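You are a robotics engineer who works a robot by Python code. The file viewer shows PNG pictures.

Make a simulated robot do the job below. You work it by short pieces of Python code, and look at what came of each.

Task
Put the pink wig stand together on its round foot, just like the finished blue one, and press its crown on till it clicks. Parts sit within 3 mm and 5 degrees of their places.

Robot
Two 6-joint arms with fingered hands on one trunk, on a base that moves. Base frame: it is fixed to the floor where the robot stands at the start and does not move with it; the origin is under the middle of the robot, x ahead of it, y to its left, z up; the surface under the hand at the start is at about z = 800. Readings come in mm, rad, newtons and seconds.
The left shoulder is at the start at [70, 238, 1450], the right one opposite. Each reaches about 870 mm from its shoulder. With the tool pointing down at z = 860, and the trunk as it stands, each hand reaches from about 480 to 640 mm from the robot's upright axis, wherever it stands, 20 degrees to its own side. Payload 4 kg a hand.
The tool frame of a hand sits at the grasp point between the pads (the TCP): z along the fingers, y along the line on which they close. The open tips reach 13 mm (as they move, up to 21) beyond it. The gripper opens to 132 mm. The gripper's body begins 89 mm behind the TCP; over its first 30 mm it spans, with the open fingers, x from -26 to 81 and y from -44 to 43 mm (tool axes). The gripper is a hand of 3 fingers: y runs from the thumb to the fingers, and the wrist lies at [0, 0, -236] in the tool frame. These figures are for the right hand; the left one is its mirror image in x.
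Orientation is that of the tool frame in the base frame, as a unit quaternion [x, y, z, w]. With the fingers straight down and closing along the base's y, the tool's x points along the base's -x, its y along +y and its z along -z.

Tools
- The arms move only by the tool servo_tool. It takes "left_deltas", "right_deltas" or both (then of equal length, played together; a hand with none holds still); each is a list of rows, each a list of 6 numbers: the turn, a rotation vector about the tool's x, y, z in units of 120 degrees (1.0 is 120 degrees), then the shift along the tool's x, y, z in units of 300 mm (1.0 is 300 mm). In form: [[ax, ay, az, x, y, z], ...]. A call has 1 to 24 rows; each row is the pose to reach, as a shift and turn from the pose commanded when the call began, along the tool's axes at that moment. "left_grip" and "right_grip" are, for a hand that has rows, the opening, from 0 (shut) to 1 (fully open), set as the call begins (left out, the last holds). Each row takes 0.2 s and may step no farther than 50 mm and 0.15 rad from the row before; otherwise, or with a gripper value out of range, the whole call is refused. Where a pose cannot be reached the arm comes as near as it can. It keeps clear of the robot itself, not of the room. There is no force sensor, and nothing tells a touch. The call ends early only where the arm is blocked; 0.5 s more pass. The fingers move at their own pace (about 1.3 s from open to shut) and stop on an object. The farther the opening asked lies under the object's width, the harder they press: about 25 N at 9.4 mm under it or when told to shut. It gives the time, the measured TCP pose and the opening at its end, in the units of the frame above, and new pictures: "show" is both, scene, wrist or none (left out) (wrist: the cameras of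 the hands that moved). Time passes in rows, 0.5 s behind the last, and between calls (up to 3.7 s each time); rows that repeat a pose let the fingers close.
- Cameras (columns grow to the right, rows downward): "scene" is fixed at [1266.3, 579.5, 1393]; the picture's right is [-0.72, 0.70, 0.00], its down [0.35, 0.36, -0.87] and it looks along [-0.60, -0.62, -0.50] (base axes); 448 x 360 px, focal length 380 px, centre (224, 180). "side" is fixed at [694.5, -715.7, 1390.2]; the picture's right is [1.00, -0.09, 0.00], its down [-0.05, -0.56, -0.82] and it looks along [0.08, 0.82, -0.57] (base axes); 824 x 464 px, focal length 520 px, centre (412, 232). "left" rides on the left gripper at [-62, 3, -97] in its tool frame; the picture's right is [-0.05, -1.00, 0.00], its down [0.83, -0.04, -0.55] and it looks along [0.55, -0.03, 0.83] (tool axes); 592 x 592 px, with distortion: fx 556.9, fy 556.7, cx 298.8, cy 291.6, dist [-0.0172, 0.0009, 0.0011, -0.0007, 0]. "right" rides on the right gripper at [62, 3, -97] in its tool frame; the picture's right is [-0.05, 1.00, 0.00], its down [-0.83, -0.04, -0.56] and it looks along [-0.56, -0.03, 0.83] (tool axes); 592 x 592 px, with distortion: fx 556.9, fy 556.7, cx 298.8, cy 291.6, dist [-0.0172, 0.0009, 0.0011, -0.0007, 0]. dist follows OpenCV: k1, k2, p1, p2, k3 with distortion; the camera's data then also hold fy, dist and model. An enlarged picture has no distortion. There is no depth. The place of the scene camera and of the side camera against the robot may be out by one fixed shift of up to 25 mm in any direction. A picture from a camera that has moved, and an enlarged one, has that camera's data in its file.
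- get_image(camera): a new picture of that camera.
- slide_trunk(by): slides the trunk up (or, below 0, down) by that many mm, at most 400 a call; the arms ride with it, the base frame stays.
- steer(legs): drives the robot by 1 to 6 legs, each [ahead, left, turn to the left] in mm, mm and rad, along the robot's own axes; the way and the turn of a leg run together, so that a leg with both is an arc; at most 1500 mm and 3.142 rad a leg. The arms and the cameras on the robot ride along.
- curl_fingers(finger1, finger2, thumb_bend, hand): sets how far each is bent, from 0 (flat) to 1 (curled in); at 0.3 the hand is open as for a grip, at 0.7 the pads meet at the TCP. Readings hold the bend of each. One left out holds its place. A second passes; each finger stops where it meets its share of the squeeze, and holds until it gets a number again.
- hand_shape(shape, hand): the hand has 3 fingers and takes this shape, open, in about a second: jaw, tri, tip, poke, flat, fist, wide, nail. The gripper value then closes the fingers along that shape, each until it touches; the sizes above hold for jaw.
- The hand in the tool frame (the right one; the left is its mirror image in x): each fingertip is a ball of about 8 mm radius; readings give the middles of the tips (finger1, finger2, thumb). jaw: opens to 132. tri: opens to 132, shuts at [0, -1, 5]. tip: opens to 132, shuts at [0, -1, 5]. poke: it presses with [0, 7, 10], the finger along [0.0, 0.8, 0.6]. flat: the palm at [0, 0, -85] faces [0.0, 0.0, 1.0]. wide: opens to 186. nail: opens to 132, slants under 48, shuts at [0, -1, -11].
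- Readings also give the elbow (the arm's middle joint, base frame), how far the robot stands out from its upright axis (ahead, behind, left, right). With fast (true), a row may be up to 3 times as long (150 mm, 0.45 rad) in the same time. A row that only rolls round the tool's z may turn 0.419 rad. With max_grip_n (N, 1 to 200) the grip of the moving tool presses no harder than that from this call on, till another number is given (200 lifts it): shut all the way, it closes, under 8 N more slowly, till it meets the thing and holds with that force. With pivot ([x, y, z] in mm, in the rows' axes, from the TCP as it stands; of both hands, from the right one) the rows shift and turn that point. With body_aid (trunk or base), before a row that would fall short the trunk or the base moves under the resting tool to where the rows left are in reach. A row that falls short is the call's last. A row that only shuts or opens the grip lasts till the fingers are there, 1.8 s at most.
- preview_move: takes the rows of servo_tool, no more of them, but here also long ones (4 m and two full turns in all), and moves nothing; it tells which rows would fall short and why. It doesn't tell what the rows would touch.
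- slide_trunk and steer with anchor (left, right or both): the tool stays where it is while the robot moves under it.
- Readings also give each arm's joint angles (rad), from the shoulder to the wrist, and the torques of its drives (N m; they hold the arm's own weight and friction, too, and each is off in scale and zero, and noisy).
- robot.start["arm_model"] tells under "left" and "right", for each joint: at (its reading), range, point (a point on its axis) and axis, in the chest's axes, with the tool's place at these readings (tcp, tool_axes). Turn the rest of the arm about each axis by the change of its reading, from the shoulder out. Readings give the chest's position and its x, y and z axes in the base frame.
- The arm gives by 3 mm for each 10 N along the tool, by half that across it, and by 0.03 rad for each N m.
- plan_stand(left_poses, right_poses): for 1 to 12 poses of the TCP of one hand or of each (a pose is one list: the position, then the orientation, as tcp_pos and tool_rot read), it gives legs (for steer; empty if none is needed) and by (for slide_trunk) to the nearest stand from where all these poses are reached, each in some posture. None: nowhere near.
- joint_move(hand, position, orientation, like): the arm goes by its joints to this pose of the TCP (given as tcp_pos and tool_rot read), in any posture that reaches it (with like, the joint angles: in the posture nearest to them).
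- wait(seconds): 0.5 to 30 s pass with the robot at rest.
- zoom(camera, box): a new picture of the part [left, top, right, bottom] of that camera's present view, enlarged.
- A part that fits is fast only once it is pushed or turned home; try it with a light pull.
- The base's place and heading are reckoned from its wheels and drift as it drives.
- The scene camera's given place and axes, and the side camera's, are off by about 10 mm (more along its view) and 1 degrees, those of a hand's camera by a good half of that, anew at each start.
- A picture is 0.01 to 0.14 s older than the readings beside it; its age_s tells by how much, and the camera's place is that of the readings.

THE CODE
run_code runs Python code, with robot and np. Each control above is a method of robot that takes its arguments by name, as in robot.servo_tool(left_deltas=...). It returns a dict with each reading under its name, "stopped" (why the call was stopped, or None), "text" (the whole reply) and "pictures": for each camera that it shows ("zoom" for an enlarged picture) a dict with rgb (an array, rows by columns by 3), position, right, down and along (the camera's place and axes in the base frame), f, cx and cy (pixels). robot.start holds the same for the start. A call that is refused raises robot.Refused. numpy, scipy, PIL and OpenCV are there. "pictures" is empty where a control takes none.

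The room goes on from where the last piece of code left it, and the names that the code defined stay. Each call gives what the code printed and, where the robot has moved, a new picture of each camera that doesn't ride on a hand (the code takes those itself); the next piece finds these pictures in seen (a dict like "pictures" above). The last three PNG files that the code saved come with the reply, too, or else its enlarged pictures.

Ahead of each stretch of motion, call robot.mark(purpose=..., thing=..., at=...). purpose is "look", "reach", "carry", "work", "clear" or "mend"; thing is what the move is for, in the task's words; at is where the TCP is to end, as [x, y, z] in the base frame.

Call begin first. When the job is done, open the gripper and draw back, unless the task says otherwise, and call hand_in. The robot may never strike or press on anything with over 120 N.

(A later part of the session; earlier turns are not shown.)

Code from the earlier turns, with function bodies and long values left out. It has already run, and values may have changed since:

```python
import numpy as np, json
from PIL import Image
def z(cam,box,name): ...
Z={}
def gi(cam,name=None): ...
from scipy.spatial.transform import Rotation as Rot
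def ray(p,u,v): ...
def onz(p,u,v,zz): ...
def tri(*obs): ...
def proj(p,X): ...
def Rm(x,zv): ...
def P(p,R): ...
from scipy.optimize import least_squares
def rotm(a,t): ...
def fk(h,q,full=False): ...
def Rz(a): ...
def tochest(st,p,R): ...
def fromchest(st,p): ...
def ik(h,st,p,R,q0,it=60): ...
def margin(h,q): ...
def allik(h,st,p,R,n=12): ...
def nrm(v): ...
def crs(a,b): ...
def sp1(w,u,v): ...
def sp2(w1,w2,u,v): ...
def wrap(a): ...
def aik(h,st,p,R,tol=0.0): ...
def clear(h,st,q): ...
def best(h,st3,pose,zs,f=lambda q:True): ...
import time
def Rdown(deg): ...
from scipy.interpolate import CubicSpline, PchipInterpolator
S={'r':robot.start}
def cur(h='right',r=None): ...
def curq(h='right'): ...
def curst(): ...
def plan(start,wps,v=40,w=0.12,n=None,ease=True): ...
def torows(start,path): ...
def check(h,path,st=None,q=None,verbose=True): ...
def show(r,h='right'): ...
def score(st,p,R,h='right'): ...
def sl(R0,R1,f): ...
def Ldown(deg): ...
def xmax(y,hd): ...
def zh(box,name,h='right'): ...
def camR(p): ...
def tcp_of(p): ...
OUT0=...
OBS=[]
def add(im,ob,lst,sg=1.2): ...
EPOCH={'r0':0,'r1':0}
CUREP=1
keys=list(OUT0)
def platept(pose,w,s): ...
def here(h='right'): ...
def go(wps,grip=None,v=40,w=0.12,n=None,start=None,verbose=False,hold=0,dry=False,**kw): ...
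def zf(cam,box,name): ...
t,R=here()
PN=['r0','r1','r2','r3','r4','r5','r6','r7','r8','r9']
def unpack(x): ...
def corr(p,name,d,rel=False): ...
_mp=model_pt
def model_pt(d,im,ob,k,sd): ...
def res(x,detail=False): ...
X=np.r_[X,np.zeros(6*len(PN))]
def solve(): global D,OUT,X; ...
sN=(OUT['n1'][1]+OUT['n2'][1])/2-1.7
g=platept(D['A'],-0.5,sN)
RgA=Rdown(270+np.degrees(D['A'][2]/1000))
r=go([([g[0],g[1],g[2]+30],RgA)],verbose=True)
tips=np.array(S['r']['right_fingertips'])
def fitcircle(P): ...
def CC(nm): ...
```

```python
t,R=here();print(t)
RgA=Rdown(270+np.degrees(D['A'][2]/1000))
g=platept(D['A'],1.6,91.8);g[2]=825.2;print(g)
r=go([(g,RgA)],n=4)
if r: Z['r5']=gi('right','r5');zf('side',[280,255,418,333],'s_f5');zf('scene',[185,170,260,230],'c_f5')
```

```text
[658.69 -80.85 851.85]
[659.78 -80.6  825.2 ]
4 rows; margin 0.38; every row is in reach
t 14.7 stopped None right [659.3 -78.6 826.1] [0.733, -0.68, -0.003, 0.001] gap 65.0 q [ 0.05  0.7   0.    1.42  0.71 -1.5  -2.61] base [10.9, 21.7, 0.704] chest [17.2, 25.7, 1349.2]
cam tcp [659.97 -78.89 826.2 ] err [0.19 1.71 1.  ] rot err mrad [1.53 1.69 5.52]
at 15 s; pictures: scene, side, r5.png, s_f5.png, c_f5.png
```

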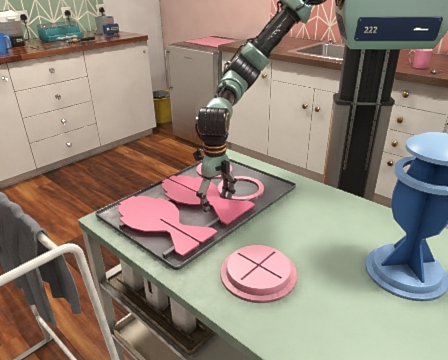

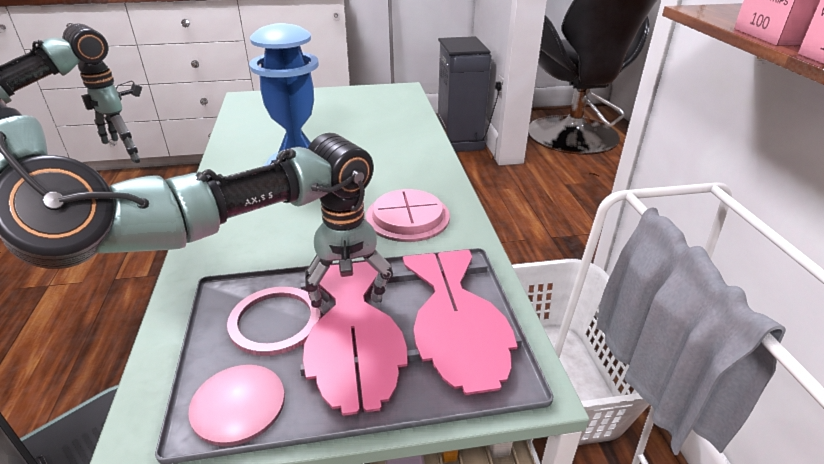

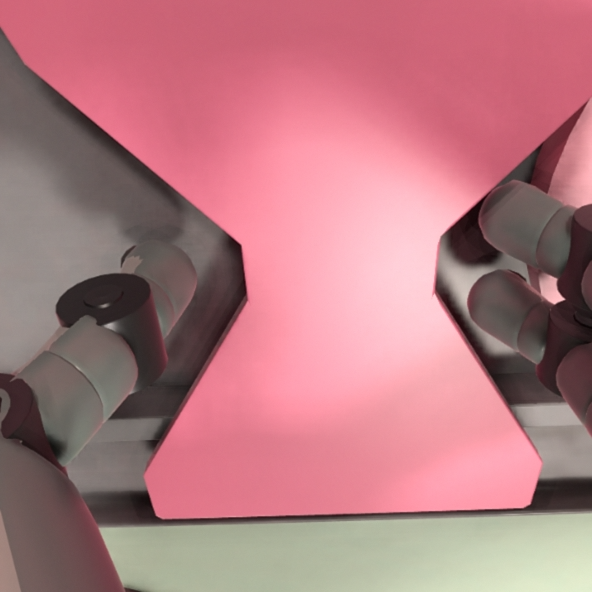

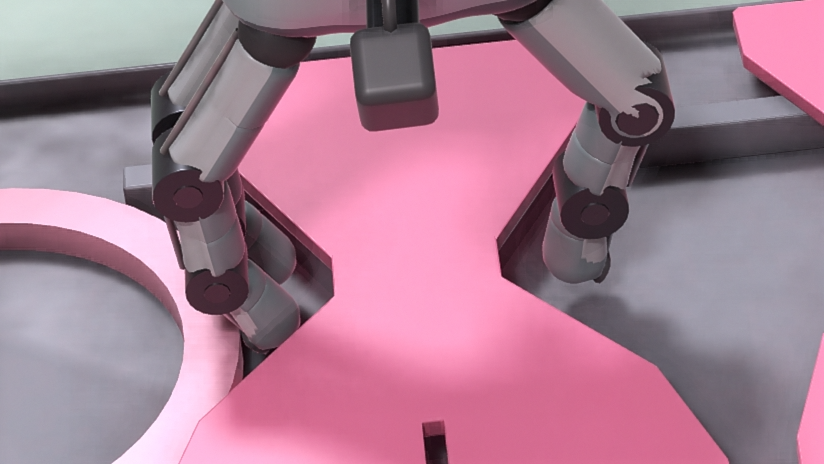

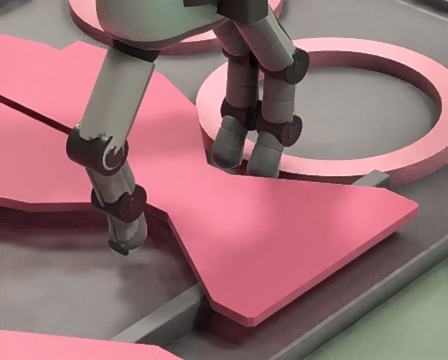

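```python
add('r5','A',[('4',1,24,64),('n2',1,242,245),('n1',1,247,297),('b3',1,144,476),('b2',1,155,515),('b',1,163,519),('b',-1,523,507),('b2',-1,530,503),('b3',-1,542,462),('n1',-1,434,293),('n2',-1,439,238)],1.0)
add('s_f5','T',[(tuple(tips[0]),0,271,319),(tuple(tips[1]),0,268,255),(tuple(tips[2]),0,574,252)],2.5)
add('c_f5','T',[(tuple(tips[0]),0,227,153),(tuple(tips[2]),0,129,236)],2.5)
solve()
def inplate(pose,Xw):
    x,y,yaw,zz=pose;a=yaw/1000;d=Xw-np.array([x,y,zz]);return np.array([d[0]*np.cos(a)+d[1]*np.sin(a),d[0]*np.sin(a)-d[1]*np.cos(a),d[2]])
t,R=here();n=D['pn'].reshape(-1,6)[5];print(n)
print([inplate(D['A'],t+n[:3]+R@f) for f in tips])
print('by fixed cams',inplate(D['A'],tri((CC('s_f5'),271,319),(CC('c_f5'),227,153))[0]),inplate(D['A'],tri((CC('s_f5'),574,252),(CC('c_f5'),129,236))[0]))
```

```text
s_p_bot B n1 -1 [ 0.22 -3.75]
    r1 A 9 -1 [0.4  2.95]
    r1 A 9 1 [-3.19 -1.63]
    r1 B 9 -1 [-0.42  2.87]
    r2_pA A b2 -1 [ 0.34 -3.18]
    r4 A n1 1 [0.  3.3]
    s_f4 T (np.float64(-11.6), np.float64(39.5), np.float64(4.6)) 0 [0.49 8.55]
    r5 A n1 1 [0.06 2.61]
rms 0.7794447680828397
side [-0.6  -6.41 11.33 -9.4   4.56  0.18] +- [2.45 1.91 2.52 2.08 3.01 2.2 ]
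scene [  4.63  -3.67 -16.19   9.09  -6.3   12.37] +- [3.75 2.81 3.39 2.63 3.55 2.58]
hand [ -8.78   1.08 -13.44  -2.01  -0.85  -3.45] +- [0.49 0.37 0.7  1.65 2.56 2.84]
odo0 [ 2.02 -0.96 -5.94] +- [1.58 2.07 2.9 ]
odo1 [ 0.  0. -0.] +- [ 5.  5. 10.]
A [652.    11.16  71.04 824.68] +- [0.33 0.51 3.3  0.45]
B [812.11  27.07  70.53] +- [0.72 0.8  3.4 ]
F [775.71 180.26  59.11 827.67  60.62] +- [0.97 0.98 3.93 0.6  0.22]
{'b': [58.3, 0.0], 'b2': [60.4, 2.2], 'b3': [60.1, 22.5], 'n1': [22.2, 85.7], 'n2': [22.1, 100.7], '4': [58.4, 140.9], '5': [71.2, 176.2], '6': [73.3, 206.0], 'sh': [69.3, 236.1], 'sh2': [55.4, 236.2], '7': [55.2, 246.9], '8': [48.5, 270.5], '9': [36.3, 289.5], 't0': [25.3, 289.5], 't1': [25.2, 299.4], 't2': [23.1, 301.7], 'se': [2.8, 150.8], 't3': [5.7, 301.7], 't4': [2.9, 298.2], 'sc': [-0.0, 150.8], 'b0': [5.9, -0.0], 'b00': [2.9, 3.3]}
[-0.63 -1.12 -0.64 -0.28  0.95 -0.01]
[array([-38.93, 103.43,  -3.57]), array([-38.68,  79.93,  -3.63]), array([42.05, 91.35, -2.58])]
by fixed cams [-39.21 103.11  -3.2 ] [42.9  89.87 -4.18]
at 15 s; pictures: none, as the robot has not moved
```

```python
r=robot.servo_tool(right_deltas=[[0,0,0,0,0,0]],right_grip=0.0);S['r']=r;show(r);print(r['right_fingertips'],r['right_bend'])
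Z['r6']=gi('right','r6');zf('side',[280,255,418,333],'s_f6');zf('scene',[185,170,260,230],'c_f6')
```

```text
t 16.3 stopped None right [659.6 -80.  825.2] [0.733, -0.681, -0.003, 0.001] gap 42.7 q [ 0.05  0.7   0.    1.41  0.71 -1.5  -2.61] base [10.9, 21.7, 0.704] chest [17.3, 25.7, 1349.2]
[[11.7, 30.0, 4.6], [-12.3, 29.1, 5.0], [-0.3, -28.9, 3.7]] [0.57, 0.57, 0.57]
at 16 s; pictures: scene, side, r6.png, s_f6.png, c_f6.png
```

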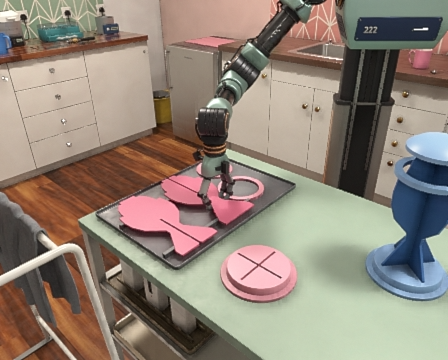

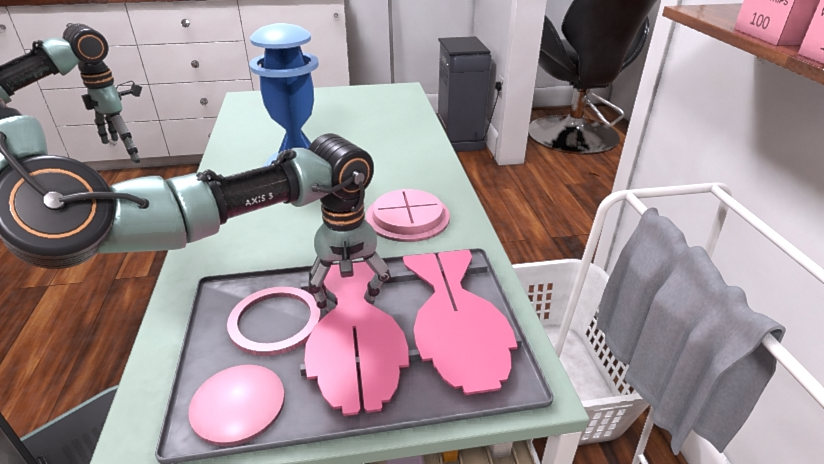

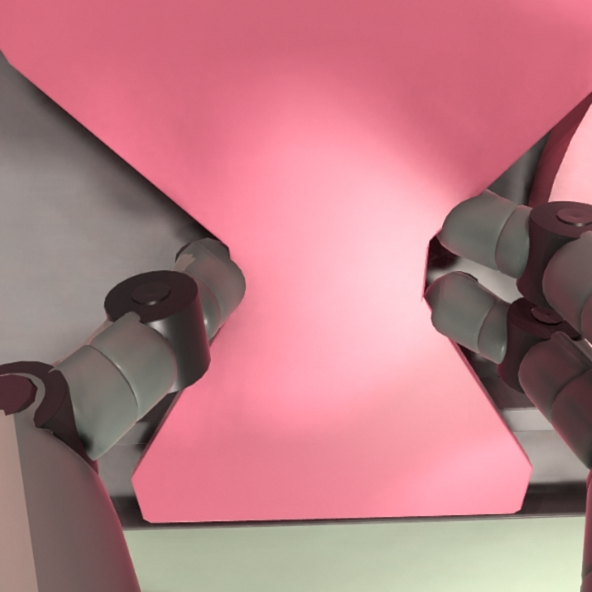

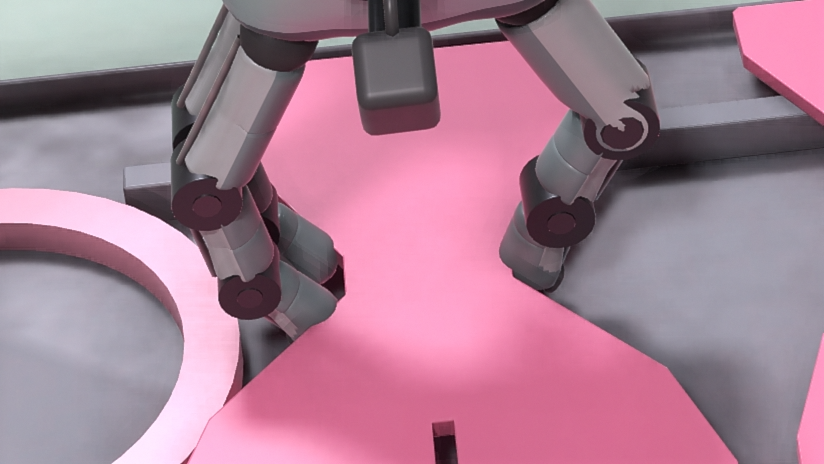

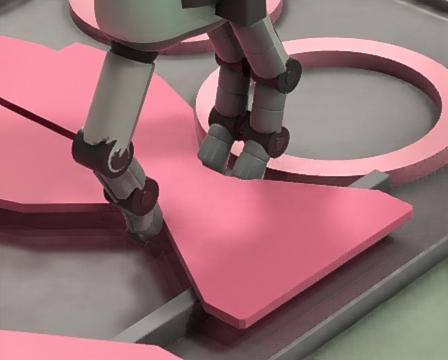

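```python
robot.mark(purpose='carry',thing='pink plate slotted from the top',at=[776,180,900])
t,R=here()
r=go([(t+[0,0,25],R)],n=4)
if r: print(r['right_fingertips']);Z['r7']=gi('right','r7');zf('side',[260,220,460,420],'s_f7');zf('scene',[140,140,280,252],'c_f7')
```

```text
4 rows; margin 0.38; every row is in reach
t 17.4 stopped None right [658.1 -79.7 848.9] [0.733, -0.681, -0.003, 0.0] gap 42.8 q [ 0.03  0.76  0.    1.49  0.76 -1.54 -2.57] base [10.8, 21.7, 0.704] chest [17.4, 25.6, 1349.2]
cam tcp [657.85 -80.15 850.22] err [-0.99  0.32 -0.09] rot err mrad [ 0.19  0.55 -1.08]
[[11.7, 30.0, 4.6], [-12.3, 29.1, 5.0], [-0.3, -28.9, 3.7]]
at 17 s; pictures: scene, side, r7.png, s_f7.png, c_f7.png
```

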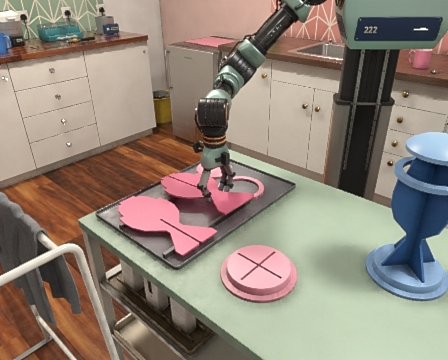

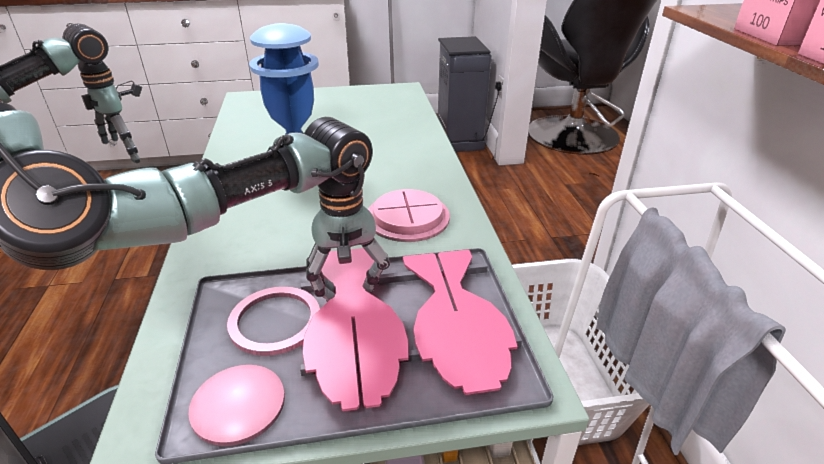

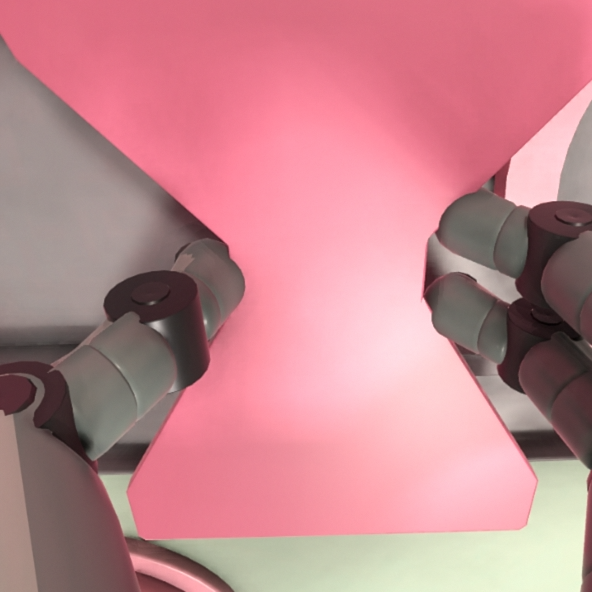

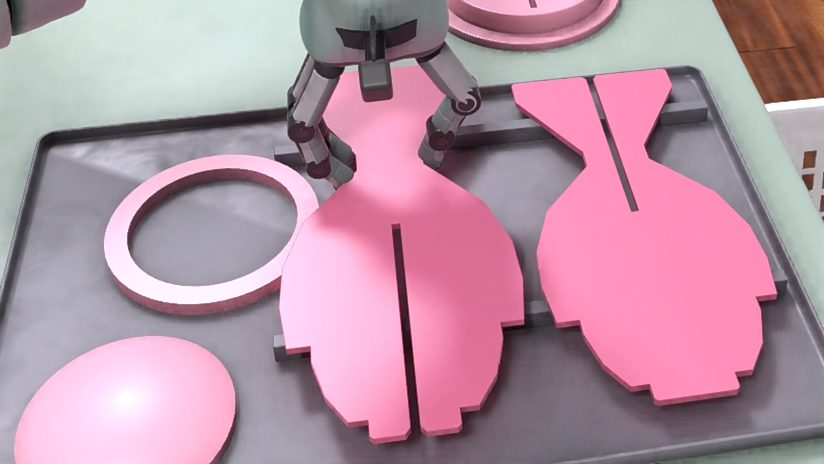

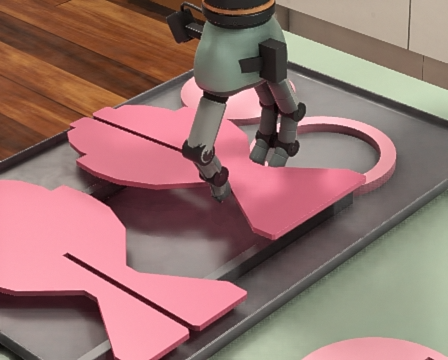

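```python
def fitplate(obs,init=None,rel=False,verbose=True):
    # plate frame: origin bottom centre of the face seen by the hand camera; columns: w, s, n (n = w x s)
    Cs={im:corr(Z[im],im,D,True) for im,*_ in obs}
    def pose(x): return x[:3],Rot.from_rotvec(x[3:]/1000).as_matrix()@init[1]
    def f(x):
        t,R=pose(x);o=[]
        for im,k,sd,u,v,*e in obs:
            w,s=OUT[k];o+=list(proj(Cs[im],t+R@np.array([sd*w,s,e[0] if e else 0]))-[u,v])
        return np.array(o)
    s=least_squares(f,np.r_[init[0],0,0,0],loss='soft_l1')
    if verbose: print('rms px %.2f'%np.sqrt(np.mean(s.fun**2)),'sd',np.sqrt(np.diag(np.linalg.inv(s.jac.T@s.jac))))
    return pose(s.x)
def flat(pose):
    a=pose[2]/1000;w=np.array([np.cos(a),np.sin(a),0]);s=np.array([np.sin(a),-np.cos(a),0]);return np.array([pose[0],pose[1],pose[3]]),np.column_stack([w,s,np.cross(w,s)])
o7=[('r7','4',1,16,60),('r7','b3',1,127,492),('r7','b2',1,138,535),('r7','b',1,147,540),('r7','b',-1,519,529),('r7','b2',-1,526,524),('r7','b3',-1,538,481),('r7','n1',-1,421,295),('r7','n2',-1,427,238)]
pA=fitplate(o7,flat(D['A']));print(pA[0],'\n',pA[1],'tilt',np.degrees(np.arcsin(pA[1][2,1])))
o7s=[('s_f7','sc',1,396,224),('s_f7','sh',-1,286,349),('s_f7','sh',1,524,320),('s_f7','t2',-1,374,439),('s_f7','t2',1,458,429),('c_f7','sc',1,186,149),('c_f7','b',1,276,234),('c_f7','b2',-1,365,177)]
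pA=fitplate(o7s,flat(D['A']));print(pA[0],'\n',pA[1],'tilt',np.degrees(np.arcsin(pA[1][2,1])))
for s in (0,92,206,302): print(s,pA[0]+pA[1][:,1]*s)
```

```text
rms px 0.82 sd [0.13 0.15 0.2  3.38 3.36 1.81]
[654.19  10.94 857.01] 
 [[ 1.    0.06 -0.  ]
 [ 0.06 -1.    0.07]
 [ 0.   -0.07 -1.  ]] tilt -4.251165334539479
rms px 2.65 sd [ 1.19  1.18  1.07  9.02 11.69  5.37]
[655.1    8.69 856.11] 
 [[ 1.    0.06 -0.  ]
 [ 0.06 -1.    0.07]
 [ 0.   -0.07 -1.  ]] tilt -4.040603865934818
0 [655.1    8.69 856.11]
92 [660.91 -82.9  849.63]
206 [ 668.1  -196.39  841.59]
302 [ 674.17 -291.96  834.83]
at 17 s; pictures: none, as the robot has not moved
```

```python
o6=[('r6','4',1,9,65),('r6','b3',1,131,480),('r6','b2',1,143,518),('r6','b',1,151,522),('r6','b',-1,513,513),('r6','b2',-1,520,509),('r6','b3',-1,532,467),('r6','n1',-1,422,296),('r6','n2',-1,428,240)]
def intool(pl,im):
    t,R=tcp_of(Z[im]);return R.T@(pl[0]-t),R.T@pl[1]
hA6=intool(fitplate(o6,flat(D['A'])),'r6');hA7=intool(fitplate(o7,flat(D['A'])),'r7');print(hA6,hA7)
OL=np.array([[sd*OUT[k][0],OUT[k][1],0] for k in ('b','b3','n1','4','5','6','sh','8','9','t2') for sd in (1,-1)])
def outline(p,R,h): return (p[:,None]+R@(h[0][:,None]+h[1]@OL.T)).T
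def segd(P,a,b):
    t=np.clip((P-a)@(b-a)/((b-a)@(b-a)),0,1);return np.linalg.norm(P-(a+t[:,None]*(b-a)),axis=1).min()
def jpath(qs,st,n=8):
    qs=np.array(qs);f=PchipInterpolator(np.arange(len(qs)),qs) if len(qs)>2 else (lambda u:qs[0]+u*(qs[1]-qs[0]))
    o=[]
    for u in np.linspace(0,len(qs)-1,n+1)[1:]:
        p,R=fk('right',f(u));o.append((fromchest(st,p),Rz(st[2])@R))
    return o
def report(path,h,st=None,q=None):
    st=st or curst();q=curq() if q is None else q
    for i,(p,R) in enumerate(path):
        sol=aik('right',st,p,R,tol=0.3)
        if not sol: print(i,'no ik');continue
        q2=min(sol,key=lambda s:np.abs(s-q).sum());j=np.abs(q2-q).max();q=q2
        Sx,E,Wr=fromchest(st,fk('right',q,True)[2][[1,2,4]]);O=outline(p,R,h);k=O[:,2].argmin()
        print(i,p.round(),q,'m%.2f j%.2f clr%d'%(margin('right',q).min(),j,clear('right',st,q)),'low',O[k].round(),'arm %d'%min(segd(O,Sx,E),segd(O,E,Wr)),'top',O[-1].round())
aF=D['F'][2]/1000;RiX=Rz(aF)@Rm([0,0,1],[1,0,0])
pI=np.array([D['F'][0],D['F'][1],D['F'][3]+92+15])-RiX[:,2]*3
st=curst();q0=min(aik('right',st,*here()),key=lambda s:np.abs(s-curq()).sum());q1=score(st,pI,RiX)[1];print(q0,q1)
jp=jpath([q0,q1],st,8);report(jp,hA7)
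```

```text
rms px 0.57 sd [0.12 0.15 0.2  3.12 3.28 1.69]
rms px 0.82 sd [0.13 0.15 0.2  3.38 3.36 1.81]
(array([-91.61,  -3.  ,  -0.39]), array([[ 0.01,  1.  , -0.  ],
       [-1.  ,  0.01, -0.  ],
       [-0.  ,  0.  ,  1.  ]])) (array([-91.13,  -3.  ,  -6.62]), array([[ 0.01,  1.  , -0.07],
       [-1.  ,  0.01, -0.01],
       [-0.01,  0.07,  1.  ]]))
[ 0.06  0.74  1.46  0.74 -1.55 -2.59] [ 0.32 -0.01  0.95 -1.95 -0.71 -2.67]
0 [701. -99. 830.] [ 0.09  0.65  1.4   0.4  -1.45 -2.6 ] m0.41 j0.36 clr52 low [640. -12. 811.] arm 237 top [ 694. -309.  845.]
1 [ 736. -110.  825.] [ 0.12  0.55  1.33  0.07 -1.34 -2.61] m0.39 j0.34 clr38 low [678. -31. 782.] arm 237 top [ 732. -316.  874.]
2 [ 765. -108.  834.] [ 0.16  0.46  1.27 -0.27 -1.23 -2.62] m0.38 j0.34 clr32 low [710. -44. 768.] arm 237 top [ 766. -303.  917.]
3 [786. -89. 851.] [ 0.19  0.36  1.2  -0.6  -1.13 -2.63] m0.37 j0.34 clr33 low [736. -45. 767.] arm 237 top [ 795. -264.  969.]
4 [800. -49. 874.] [ 0.22  0.27  1.14 -0.94 -1.02 -2.64] m0.36 j0.34 clr38 low [756. -29. 778.] arm 237 top [ 817. -197. 1024.]
5 [804.  11. 898.] [ 0.26  0.17  1.07 -1.28 -0.92 -2.65] m0.35 j0.34 clr45 low [769.   4. 797.] arm 237 top [ 827. -100. 1076.]
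6 [796.  89. 919.] [ 0.29  0.08  1.01 -1.61 -0.81 -2.66] m0.34 j0.34 clr78 low [775.  56. 819.] arm 237 top [ 820.   21. 1117.]
7 [773. 180. 935.] [ 0.32 -0.01  0.95 -1.95 -0.71 -2.67] m0.33 j0.34 clr79 low [770. 124. 843.] arm 237 top [ 789.  158. 1144.]
at 17 s; pictures: none, as the robot has not moved
```

```python
t,R=here()
pos=[[668,-72,890],[685,-55,925],[703,-28,950],[722,8,965],[740,50,968],[755,95,962],[767,142,950],pI]
wps=[(np.array(p,float),Rr) for p,(_,Rr) in zip(pos,jp)]
wps[-1]=(pI,RiX)
report(wps,hA7)
path=plan((t,R),wps,v=30,w=0.11);print(len(path));report(path,hA7)
print(robot.preview_move(right_deltas=torows((t,R),path))['text'])
```

```text
0 [668. -72. 890.] [ 0.04  0.69  1.67  0.45 -1.65 -2.47] m0.36 j0.31 clr111 low [607.  14. 871.] arm 236 top [ 661. -283.  905.]
1 [685. -55. 925.] [ 0.1   0.53  1.75  0.04 -1.74 -2.57] m0.27 j0.40 clr137 low [627.  24. 881.] arm 234 top [ 681. -261.  973.]
2 [703. -28. 950.] [ 0.16  0.32  1.74 -0.39 -1.68 -2.76] m0.24 j0.43 clr149 low [648.  36. 884.] arm 236 top [ 704. -222. 1033.]
3 [722.   8. 965.] [ 0.2   0.15  1.64 -0.75 -1.49 -2.89] m0.11 j0.36 clr147 low [671.  52. 881.] arm 237 top [ 731. -167. 1083.]
4 [740.  50. 968.] [ 0.23  0.04  1.49 -1.05 -1.27 -2.93] m0.07 j0.30 clr138 low [696.  70. 872.] arm 237 top [ 757.  -98. 1118.]
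5 [755.  95. 962.] [ 0.26 -0.02  1.31 -1.33 -1.05 -2.89] m0.11 j0.27 clr116 low [721.  88. 861.] arm 237 top [ 778.  -17. 1140.]
6 [767. 142. 950.] [ 0.3  -0.04  1.11 -1.62 -0.87 -2.81] m0.20 j0.29 clr107 low [746. 109. 850.] arm 237 top [ 791.   73. 1148.]
7 [773. 180. 935.] [ 0.32 -0.01  0.95 -1.95 -0.71 -2.67] m0.33 j0.33 clr79 low [770. 124. 843.] arm 237 top [ 789.  158. 1144.]
22
0 [659. -79. 859.] [ 0.05  0.74  1.52  0.69 -1.57 -2.55] m0.44 j0.07 clr83 low [ 639. -279.  850.] arm 237 top [ 653. -290.  850.]
1 [664. -76. 876.] [ 0.04  0.72  1.61  0.57 -1.61 -2.49] m0.40 j0.12 clr99 low [602.  11. 866.] arm 236 top [ 657. -287.  879.]
2 [669. -71. 892.] [ 0.04  0.68  1.68  0.43 -1.65 -2.47] m0.35 j0.14 clr113 low [608.  15. 871.] arm 236 top [ 662. -282.  908.]
3 [675. -65. 908.] [ 0.06  0.62  1.73  0.27 -1.7  -2.5 ] m0.30 j0.16 clr125 low [615.  18. 876.] arm 235 top [ 670. -274.  938.]
4 [683. -57. 922.] [ 0.09  0.55  1.75  0.09 -1.73 -2.56] m0.27 j0.18 clr135 low [624.  22. 880.] arm 234 top [ 679. -264.  967.]
5 [691. -48. 934.] [ 0.12  0.46  1.76 -0.09 -1.74 -2.63] m0.27 j0.18 clr142 low [633.  27. 883.] arm 234 top [ 689. -251.  993.]
6 [698. -36. 944.] [ 0.14  0.38  1.75 -0.27 -1.71 -2.71] m0.29 j0.18 clr147 low [642.  32. 884.] arm 235 top [ 699. -234. 1018.]
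7 [706. -24. 953.] [ 0.16  0.3   1.73 -0.44 -1.66 -2.78] m0.22 j0.17 clr149 low [651.  38. 884.] arm 236 top [ 709. -216. 1041.]
8 [713.  -9. 960.] [ 0.18  0.22  1.69 -0.59 -1.59 -2.85] m0.15 j0.15 clr150 low [660.  44. 884.] arm 237 top [ 720. -194. 1062.]
9 [721.   6. 965.] [ 0.2   0.16  1.65 -0.74 -1.51 -2.89] m0.11 j0.14 clr147 low [670.  51. 882.] arm 237 top [ 730. -170. 1081.]
10 [728.  22. 967.] [ 0.21  0.1   1.59 -0.86 -1.42 -2.91] m0.09 j0.12 clr142 low [679.  58. 878.] arm 237 top [ 741. -145. 1096.]
11 [735.  38. 968.] [ 0.22  0.06  1.53 -0.97 -1.33 -2.93] m0.07 j0.11 clr147 low [689.  65. 875.] arm 237 top [ 751. -118. 1109.]
12 [742.  55. 968.] [ 0.23  0.03  1.47 -1.08 -1.24 -2.93] m0.07 j0.11 clr135 low [698.  71. 871.] arm 237 top [ 760.  -90. 1121.]
13 [748.  71. 966.] [ 0.24  0.    1.41 -1.18 -1.16 -2.92] m0.08 j0.10 clr126 low [707.  78. 867.] arm 237 top [ 769.  -60. 1130.]
14 [753.  88. 963.] [ 0.25 -0.01  1.34 -1.28 -1.08 -2.91] m0.10 j0.10 clr118 low [716.  85. 862.] arm 237 top [ 776.  -30. 1137.]
15 [758. 105. 960.] [ 0.26 -0.03  1.27 -1.38 -1.01 -2.88] m0.12 j0.10 clr113 low [726.  92. 859.] arm 237 top [ 782.    1. 1143.]
16 [762. 122. 956.] [ 0.28 -0.03  1.2  -1.48 -0.94 -2.86] m0.15 j0.10 clr109 low [735. 100. 855.] arm 237 top [ 787.   33. 1146.]
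17 [766. 138. 951.] [ 0.29 -0.04  1.13 -1.59 -0.88 -2.82] m0.18 j0.11 clr107 low [744. 107. 851.] arm 237 top [ 791.   65. 1148.]
18 [769. 152. 946.] [ 0.3  -0.03  1.07 -1.7  -0.82 -2.78] m0.22 j0.11 clr102 low [752. 113. 848.] arm 237 top [ 792.   95. 1149.]
19 [771. 166. 941.] [ 0.31 -0.03  1.01 -1.81 -0.77 -2.74] m0.27 j0.11 clr94 low [760. 119. 846.] arm 237 top [ 792.  125. 1148.]
20 [772. 176. 937.] [ 0.32 -0.02  0.97 -1.9  -0.73 -2.7 ] m0.31 j0.09 clr84 low [767. 123. 844.] arm 237 top [ 791.  147. 1146.]
21 [773. 180. 935.] [ 0.32 -0.01  0.95 -1.95 -0.71 -2.67] m0.33 j0.05 clr79 low [770. 124. 843.] arm 237 top [ 789.  158. 1144.]
every row is in reach
right fingertips at the last pose, as now bent (base frame): [[782.0, 151.0, 946.0], [782.0, 152.0, 922.0], [778.0, 210.0, 934.0]]
at 17 s; pictures: scene, side
```

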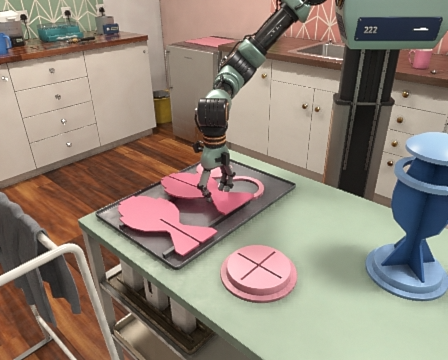

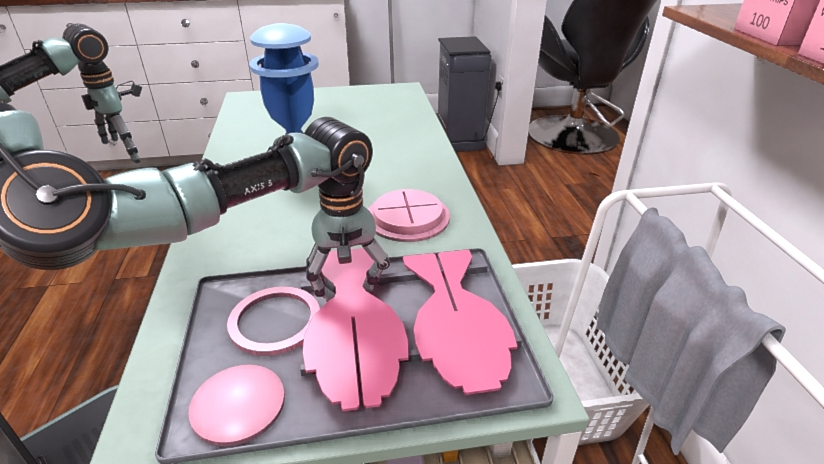

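```python
pI=np.array([D['F'][0],D['F'][1],D['F'][3]+91.6+15])-RiX[:,2]*1.0+RiX[:,1]*3
pos=[[668,-72,887],[685,-55,918],[703,-28,940],[722,8,953],[740,50,957],[755,95,954],[768,140,946],pI]
wps=[(np.array(p,float),Rr) for p,(_,Rr) in zip(pos,jp)];wps[-1]=(pI,RiX)
r=go(wps,v=30,w=0.11)
if r: print(r['right_fingertips']);Z['r8']=gi('right','r8');zf('side',[340,165,478,243],'s_f8');zf('scene',[215,225,305,297],'c_f8')
```

```text
22 rows; margin 0.10; every row is in reach
t 22.8 stopped None right [777.9 179.6 934.4] [0.708, 0.02, 0.705, -0.021] gap 42.7 q [ 0.31 -0.01  0.    0.98 -1.93 -0.7  -2.7 ] base [10.8, 21.7, 0.704] chest [18.0, 26.7, 1349.3]
cam tcp [776.3  179.17 935.86] err [1.41 1.97 1.58] rot err mrad [ 0.9   2.58 -1.93]
[[11.7, 30.0, 4.6], [-12.3, 29.1, 5.0], [-0.3, -28.9, 3.7]]
at 23 s; pictures: scene, side, r8.png, s_f8.png, c_f8.png
```

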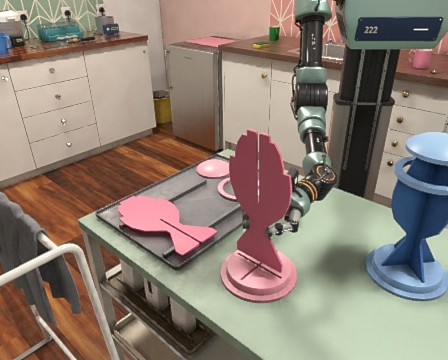

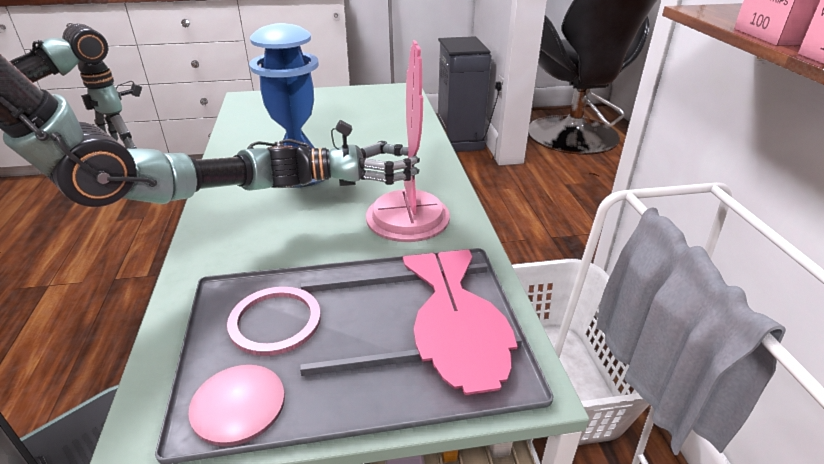

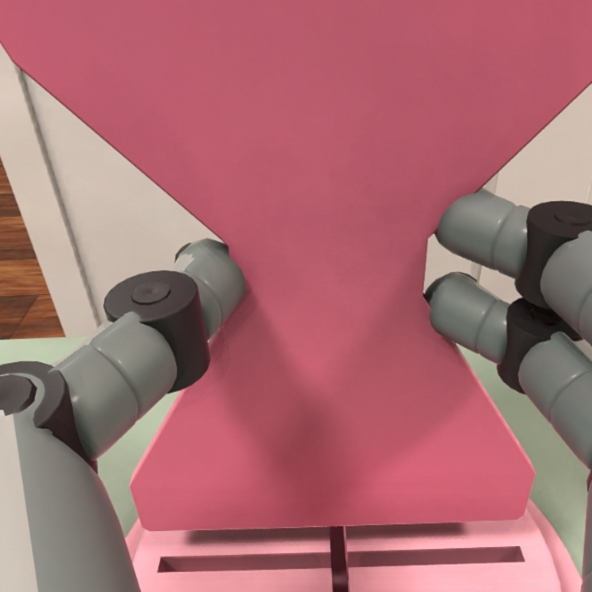

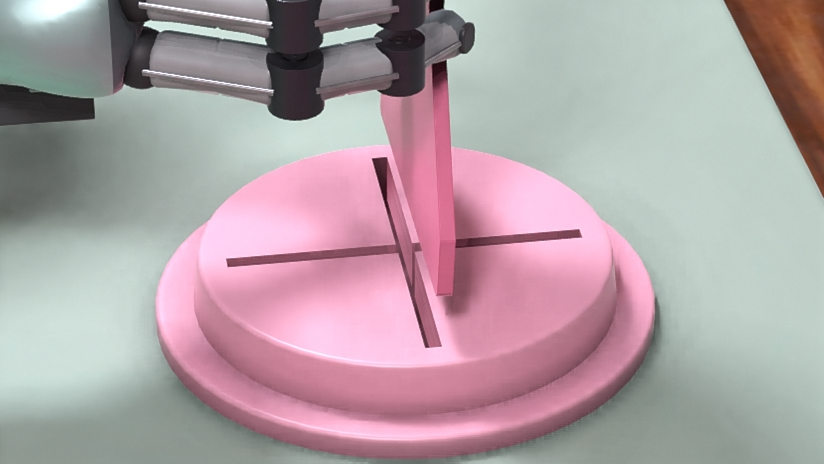

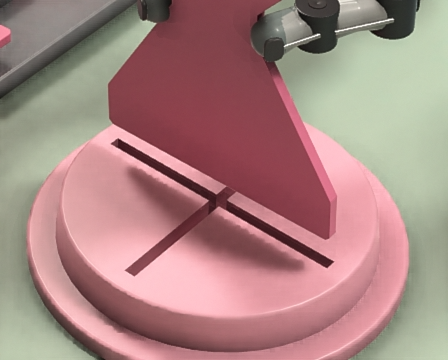

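```python
zh([115,452,255,592],'r8_L');zh([430,452,570,592],'r8_R');zf('side',[345,30,483,170],'s_f8top')
```

```text
at 23 s; pictures: r8_L.png, r8_R.png, s_f8top.png
```

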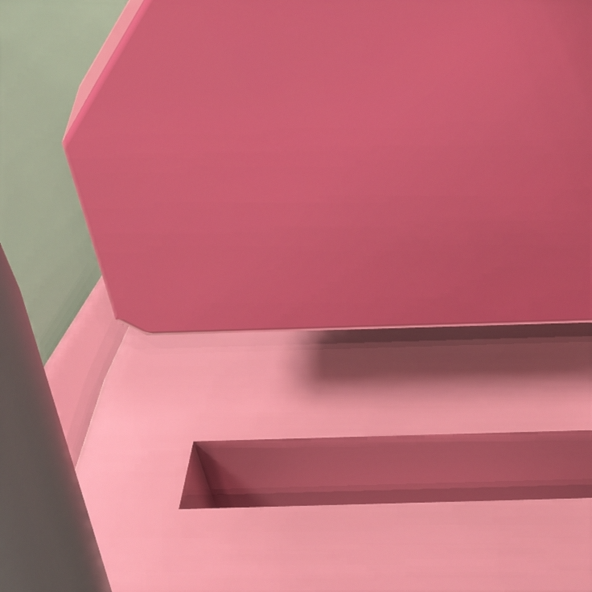

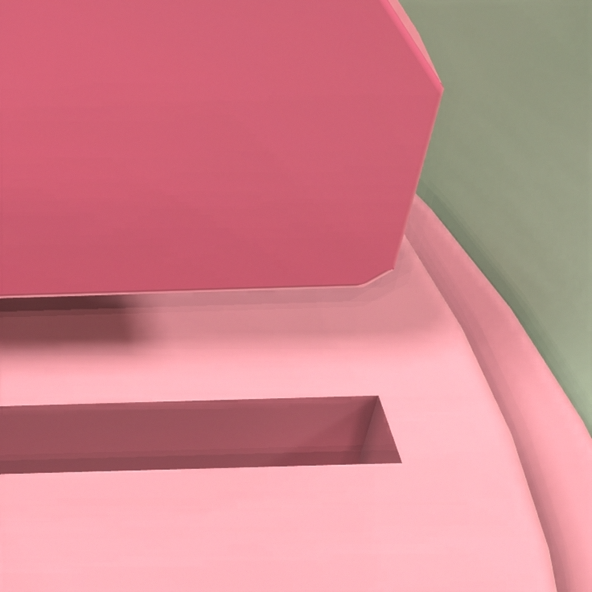

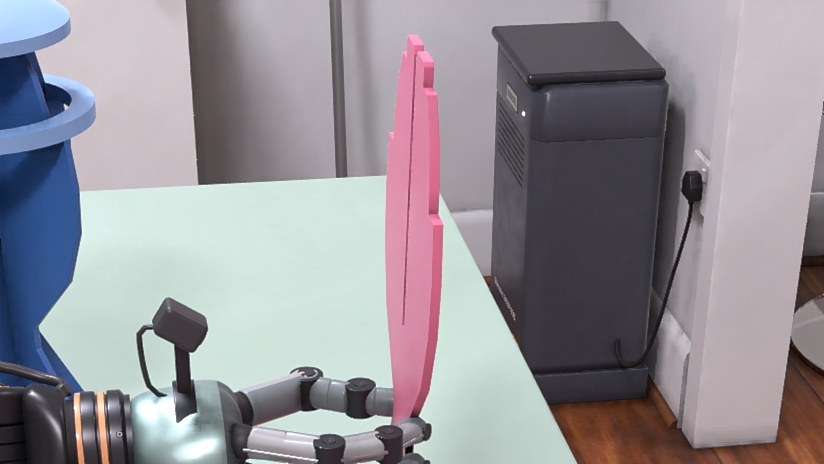

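```python
from collections import OrderedDict
from scipy.sparse import lil_matrix
PAR=OrderedDict();PRI={}
for k in ('side','scene','hand','odo0','A','B','F','out'): PAR[k]=D[k].copy()
PRI.update(side=(0,[15,15,18,15,15,15]),scene=(0,[15,15,18,15,15,15]),hand=(0,[4,4,8,8,8,8]),odo0=(0,[5,5,10]),out=(0,6))
PAR['T']=np.array([5.0]);PAR['SW']=np.array([5.8]);PRI['T']=(5,1);PRI['SW']=(5.8,1)
FREE={}   # name -> base rotation of a freely posed plate
FSTATE={} # image -> name of the foot block (the foot may be nudged)
def addfree(name,t,R): FREE[name]=R;PAR[name]=np.r_[t,0,0,0]
def freepose(d,name): return d[name][:3],Rot.from_rotvec(d[name][3:]/1000).as_matrix()@FREE[name]
def corr(p,name,d,rel=False):
    R=camR(p);t=np.array(p['position'],float)
    c=d[{'s':'side','c':'scene','r':'hand'}[name[0]]]
    t=t+R@c[:3];R=R@Rot.from_rotvec(c[3:]/1000).as_matrix()
    if name[0]=='r' and not rel:
        b=name.split('_')[0]
        if 'pn_'+b in d:
            n=d['pn_'+b];t=t+n[:3];R=Rot.from_rotvec(n[3:]/1000).as_matrix()@R
        ep=EPOCH.get(b,CUREP)
        if ep!=1 and 'odo%d'%ep in d:
            o=d['odo%d'%ep];Q=Rz(o[2]/1000);t=Q@t+np.r_[o[:2],0];R=Q@R
    q=dict(p);q.update(position=t,right=R[:,0],down=R[:,1],along=R[:,2]);return q
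def model_pt(d,im,ob,k,sd):
    if ob=='T':
        t,R=Z[im]['tcp'] if im[0]!='r' else tcp_of(Z[im]);return t+R@np.array(k)
    if ob[0]=='F':
        x,y,yaw,zz,L=d[ob];L=d['F'][4];zz=d['F'][3];a=yaw/1000+(np.pi/2 if k[0]=='y' else 0);e={'':0,'+':.5,'-':-.5}[k[1:]]*d['SW'][0]*(-1 if k[0]=='y' else 1)
        return np.array([x+sd*L*np.cos(a)-e*np.sin(a),y+sd*L*np.sin(a)+e*np.cos(a),zz])
    back=k[-1]=='*';k=k.rstrip('*');w,s=np.array(OUT0[k])+d['out'].reshape(-1,2)[keys.index(k)]
    t,R=flat(d['A']) if ob=='A' else flat(np.r_[d['B'],d['A'][3]]) if ob=='B' else freepose(d,ob)
    return t+R@np.array([sd*w,s,d['T'][0]*back])
def solve(only=None,show=None):
    global D,OUT
    for o in OBS:
        if o[0][0]=='r' and o[1]!='T':
            b='pn_'+o[0].split('_')[0]
            if b not in PAR: PAR[b]=np.zeros(6);PRI[b]=(0,[.7,.7,.7,1.5,1.5,1.5])
    names=[k for k in PAR if only is None or k in only];idx={};i=0
    for k in names: idx[k]=slice(i,i+len(PAR[k]));i+=len(PAR[k])
    def deps(o):
        im,ob=o[:2];b=im.split('_')[0];s={{'s':'side','c':'scene','r':'hand'}[im[0]]}
        if im[0]=='r' and ob!='T': s|={'pn_'+b,'odo%d'%EPOCH.get(b,CUREP)}
        if ob[0]=='F': s|={ob,'F','SW'}
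        elif ob!='T': s|={ob,'out','T'}|({'A'} if ob=='B' else set())
        return s&set(names)
    obs=[o for o in OBS if deps(o)]
    def un(x): d=dict(PAR);d.update({k:x[idx[k]] for k in names});return d
    def ro(d,sub):
        C={};o=[]
        for im,ob,k,sd,u,v,sg in sub:
            key=(im,ob=='T')
            if key not in C: C[key]=corr(Z[im],im,d,ob=='T')
            o.append((proj(C[key],model_pt(d,im,ob,k,sd))-[u,v])/sg)
        return np.array(o).reshape(-1)
    def rp(d):
        o=[(d[k]-PRI[k][0])/np.array(PRI[k][1]) for k in names if k in PRI];ou=d['out'].reshape(-1,2)
        return np.concatenate(o+[[ou[keys.index('b'),1]*30,ou[keys.index('sc'),0]*30,(ou[keys.index('sc'),1]-ou[keys.index('se'),1])*30]])
    f=lambda x:np.r_[ro(un(x),obs),rp(un(x))]
    sub={k:[j for j,o in enumerate(obs) if k in deps(o)] for k in names}
    def jac(x):
        f0=f(x);J=np.zeros((len(f0),len(x)));n=2*len(obs)
        for k in names:
            for j in range(idx[k].start,idx[k].stop):
                sb=sub[k]
                if k=='out': kk=keys[(j-idx[k].start)//2];sb=[a for a in sb if obs[a][2].rstrip('*')==kk]
                x2=x.copy();x2[j]+=1e-3;d=un(x2);rows=np.array([[2*a,2*a+1] for a in sb],int).ravel()
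                if len(sb): J[rows,j]=(ro(d,[obs[a] for a in sb])-f0[rows])/1e-3
                J[n:,j]=(rp(d)-f0[n:])/1e-3
        return J
    s=least_squares(f,np.concatenate([PAR[k] for k in names]),jac,loss='soft_l1',x_scale='jac',max_nfev=20)
    sdv=np.sqrt(np.diag(np.linalg.pinv(s.jac.T@s.jac)));PAR.update({k:s.x[idx[k]].copy() for k in names});D=PAR
    for o,e in zip(obs,s.fun[:2*len(obs)].reshape(-1,2)):
        if np.abs(e).max()>2.8: print('   off',o[:4],e*o[6])
    print('rms %.2f'%np.sqrt(np.mean(s.fun**2)))
    for k in names:
        if (show and k in show) or (not show and k!='out' and k[:2]!='pn'): print(k,PAR[k],'+-',sdv[idx[k]])
    OUT={k:(np.array(OUT0[k])+D['out'].reshape(-1,2)[i]) for i,k in enumerate(keys)}
OBS[:]=[o for o in OBS if not(o[0] in('s_foot','c_foot') and o[3]!=0)]
add('s_foot','F',[('y-',1,372,98.5),('y+',1,387,98),('y-',-1,424,288),('y+',-1,441,287.5),('x+',-1,226,199),('x-',-1,226.5,208),('x+',1,579,170),('x-',1,581,178)],1.0)
add('c_foot','F',[('y+',-1,110,90),('y-',-1,118,84),('y+',1,328,213),('y-',1,335,207),('x-',-1,294,77),('x+',-1,303,82),('x-',1,125,216),('x+',1,135,222)],1.0)
t,R=tcp_of(Z['r8']);addfree('H8',t+R@hA6[0],R@hA6[1])
add('r8_L','F',[('y+',1,193,442),('y-',1,179,509)],1.5);add('r8_R','F',[('y+',-1,378,396),('y-',-1,402,462)],1.5)
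add('r8_L','H8',[('b3',1,63,145),('b2',1,116,319),('b',1,150,333)],2);add('r8_R','H8',[('b3',-1,443,91),('b2',-1,395,269),('b',-1,362,286)],2)
add('r8','H8',[('4',1,13,62),('n1',-1,422,296),('n2',-1,428,239)],1.0)
add('s_f8','H8',[('b2',-1,437,293),('b2*',-1,453,292),('b3',-1,440,241),('b3*',-1,456,240)],1.5)
add('s_f8top','H8',[('sh',-1,433,226),('sh*',-1,443,225),('t2',1,408,35),('t2*',1,418,35),('sh',1,390,133)],1.5)
add('c_f8','H8',[('b3*',1,329,203),('b3',1,336,198),('b2*',1,329,238),('b2',1,336,233),('b3*',-1,108,85),('b2*',-1,110,121)],1.2)
t0=time.time();solve();print(time.time()-t0)
def rel_slot(name,F='F',along='y'):
    t,R=freepose(D,name);x,y,yaw,_,_=D[F];zz=D['F'][3];Q=Rz(yaw/1000);c=Q.T@(t+R[:,2]*D['T'][0]/2-[x,y,zz]);Rr=Q.T@R
    ends=[c+Rr[:,0]*sd*60 for sd in(1,-1)]
    print('bottom centre in foot frame',c,'ends',*ends,'s axis (mrad)',1000*Rr[:2,1])
    return c,Rr
c,Rr=rel_slot('H8');print(OUT['b2'],OUT['b3'])
```

```text
off ('s_p_bot', 'B', 'n1', -1) [ 0.34 -3.79]
   off ('r1', 'A', '9', -1) [0.46 2.97]
   off ('r1', 'A', '9', 1) [-3.13 -1.64]
   off ('r1', 'B', '9', -1) [-0.44  2.84]
   off ('r2_pA', 'A', 'b2', -1) [ 0.08 -3.2 ]
   off ('r4', 'A', 'n1', 1) [0.11 3.33]
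   off ('s_f4', 'T', (np.float64(-11.6), np.float64(39.5), np.float64(4.6)), 0) [0.74 8.44]
rms 0.81
side [ -0.48  -6.83  13.22 -10.17   3.97   0.07] +- [1.58 1.31 2.15 1.39 1.91 1.6 ]
scene [  5.17  -3.25 -14.08   9.46  -6.71  12.33] +- [2.6  2.12 2.79 2.03 2.5  2.02]
hand [ -8.72   0.99 -12.74  -2.02  -0.37  -3.91] +- [0.4  0.35 0.68 1.43 1.68 2.04]
odo0 [ 2.26 -0.54 -6.08] +- [1.43 2.01 2.89]
A [651.8   10.82  71.69 824.65] +- [0.29 0.41 2.11 0.4 ]
B [811.58  26.73  71.22] +- [0.6  0.54 2.33]
F [775.12 179.85  59.3  827.47  60.52] +- [0.7  0.62 2.36 0.45 0.16]
T [5.08] +- [0.3]
SW [5.48] +- [0.11]
H8 [776.09 181.97 844.74  -2.9   33.3    5.13] +- [0.71 0.62 0.46 2.14 1.85 2.43]
3.1976490020751953
bottom centre in foot frame [ 3.63  2.08 17.17] ends [ 3.3  62.07 17.75] [  3.96 -57.92  16.59] s axis (mrad) [38.86 -9.4 ]
[60.17  2.11] [60.04 22.14]
at 23 s; pictures: none, as the robot has not moved
```

```python
def target_plate(h,along='y',F='F',off=(0,0)):
    x,y,yaw,_,_=D[F];Q=Rz(yaw/1000)
    R=Q@(np.array([[0,1,0],[0,0,1],[1,0,0]],float).T if along=='y' else np.array([[-1,0,0],[0,0,1],[0,1,0]],float).T)
    return np.array([x,y,D['F'][3]+h])+Q@np.r_[off,0]-R[:,2]*D['T'][0]/2,R
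def tool_for(plate_now,plate_to,tool=None):
    t,R=tool or here();dR=plate_to[1]@plate_now[1].T
    return plate_to[0]+dR@(t-plate_now[0]),dR@R
tg=tool_for(freepose(D,'H8'),target_plate(2.5));print(tg[0]-here()[0])
r=go([tg],n=4)
def look_ins(n,sb=[340,165,478,243],cb=[215,225,305,297]):
    Z['r%d'%n]=gi('right','r%d'%n);zf('scene',cb,'c_f%d'%n);zf('side',sb,'s_f%d'%n);zh([115,452,255,592],'r%d_L'%n);zh([430,452,570,592],'r%d_R'%n)
if r: look_ins(9)
```

```text
[ -7.1   -1.61 -14.81]
4 rows; margin 0.35; every row is in reach
t 23.9 stopped None right [770.  176.8 921. ] [0.694, 0.024, 0.719, -0.018] gap 42.7 q [ 0.33 -0.01  0.    0.88 -2.06 -0.76 -2.56] base [10.8, 21.7, 0.704] chest [17.9, 26.7, 1349.3]
cam tcp [768.68 175.48 921.12] err [-0.52 -2.09  0.08] rot err mrad [-0.19  2.07  3.1 ]
at 24 s; pictures: scene, side, s_f9.png, r9_L.png, r9_R.png
```

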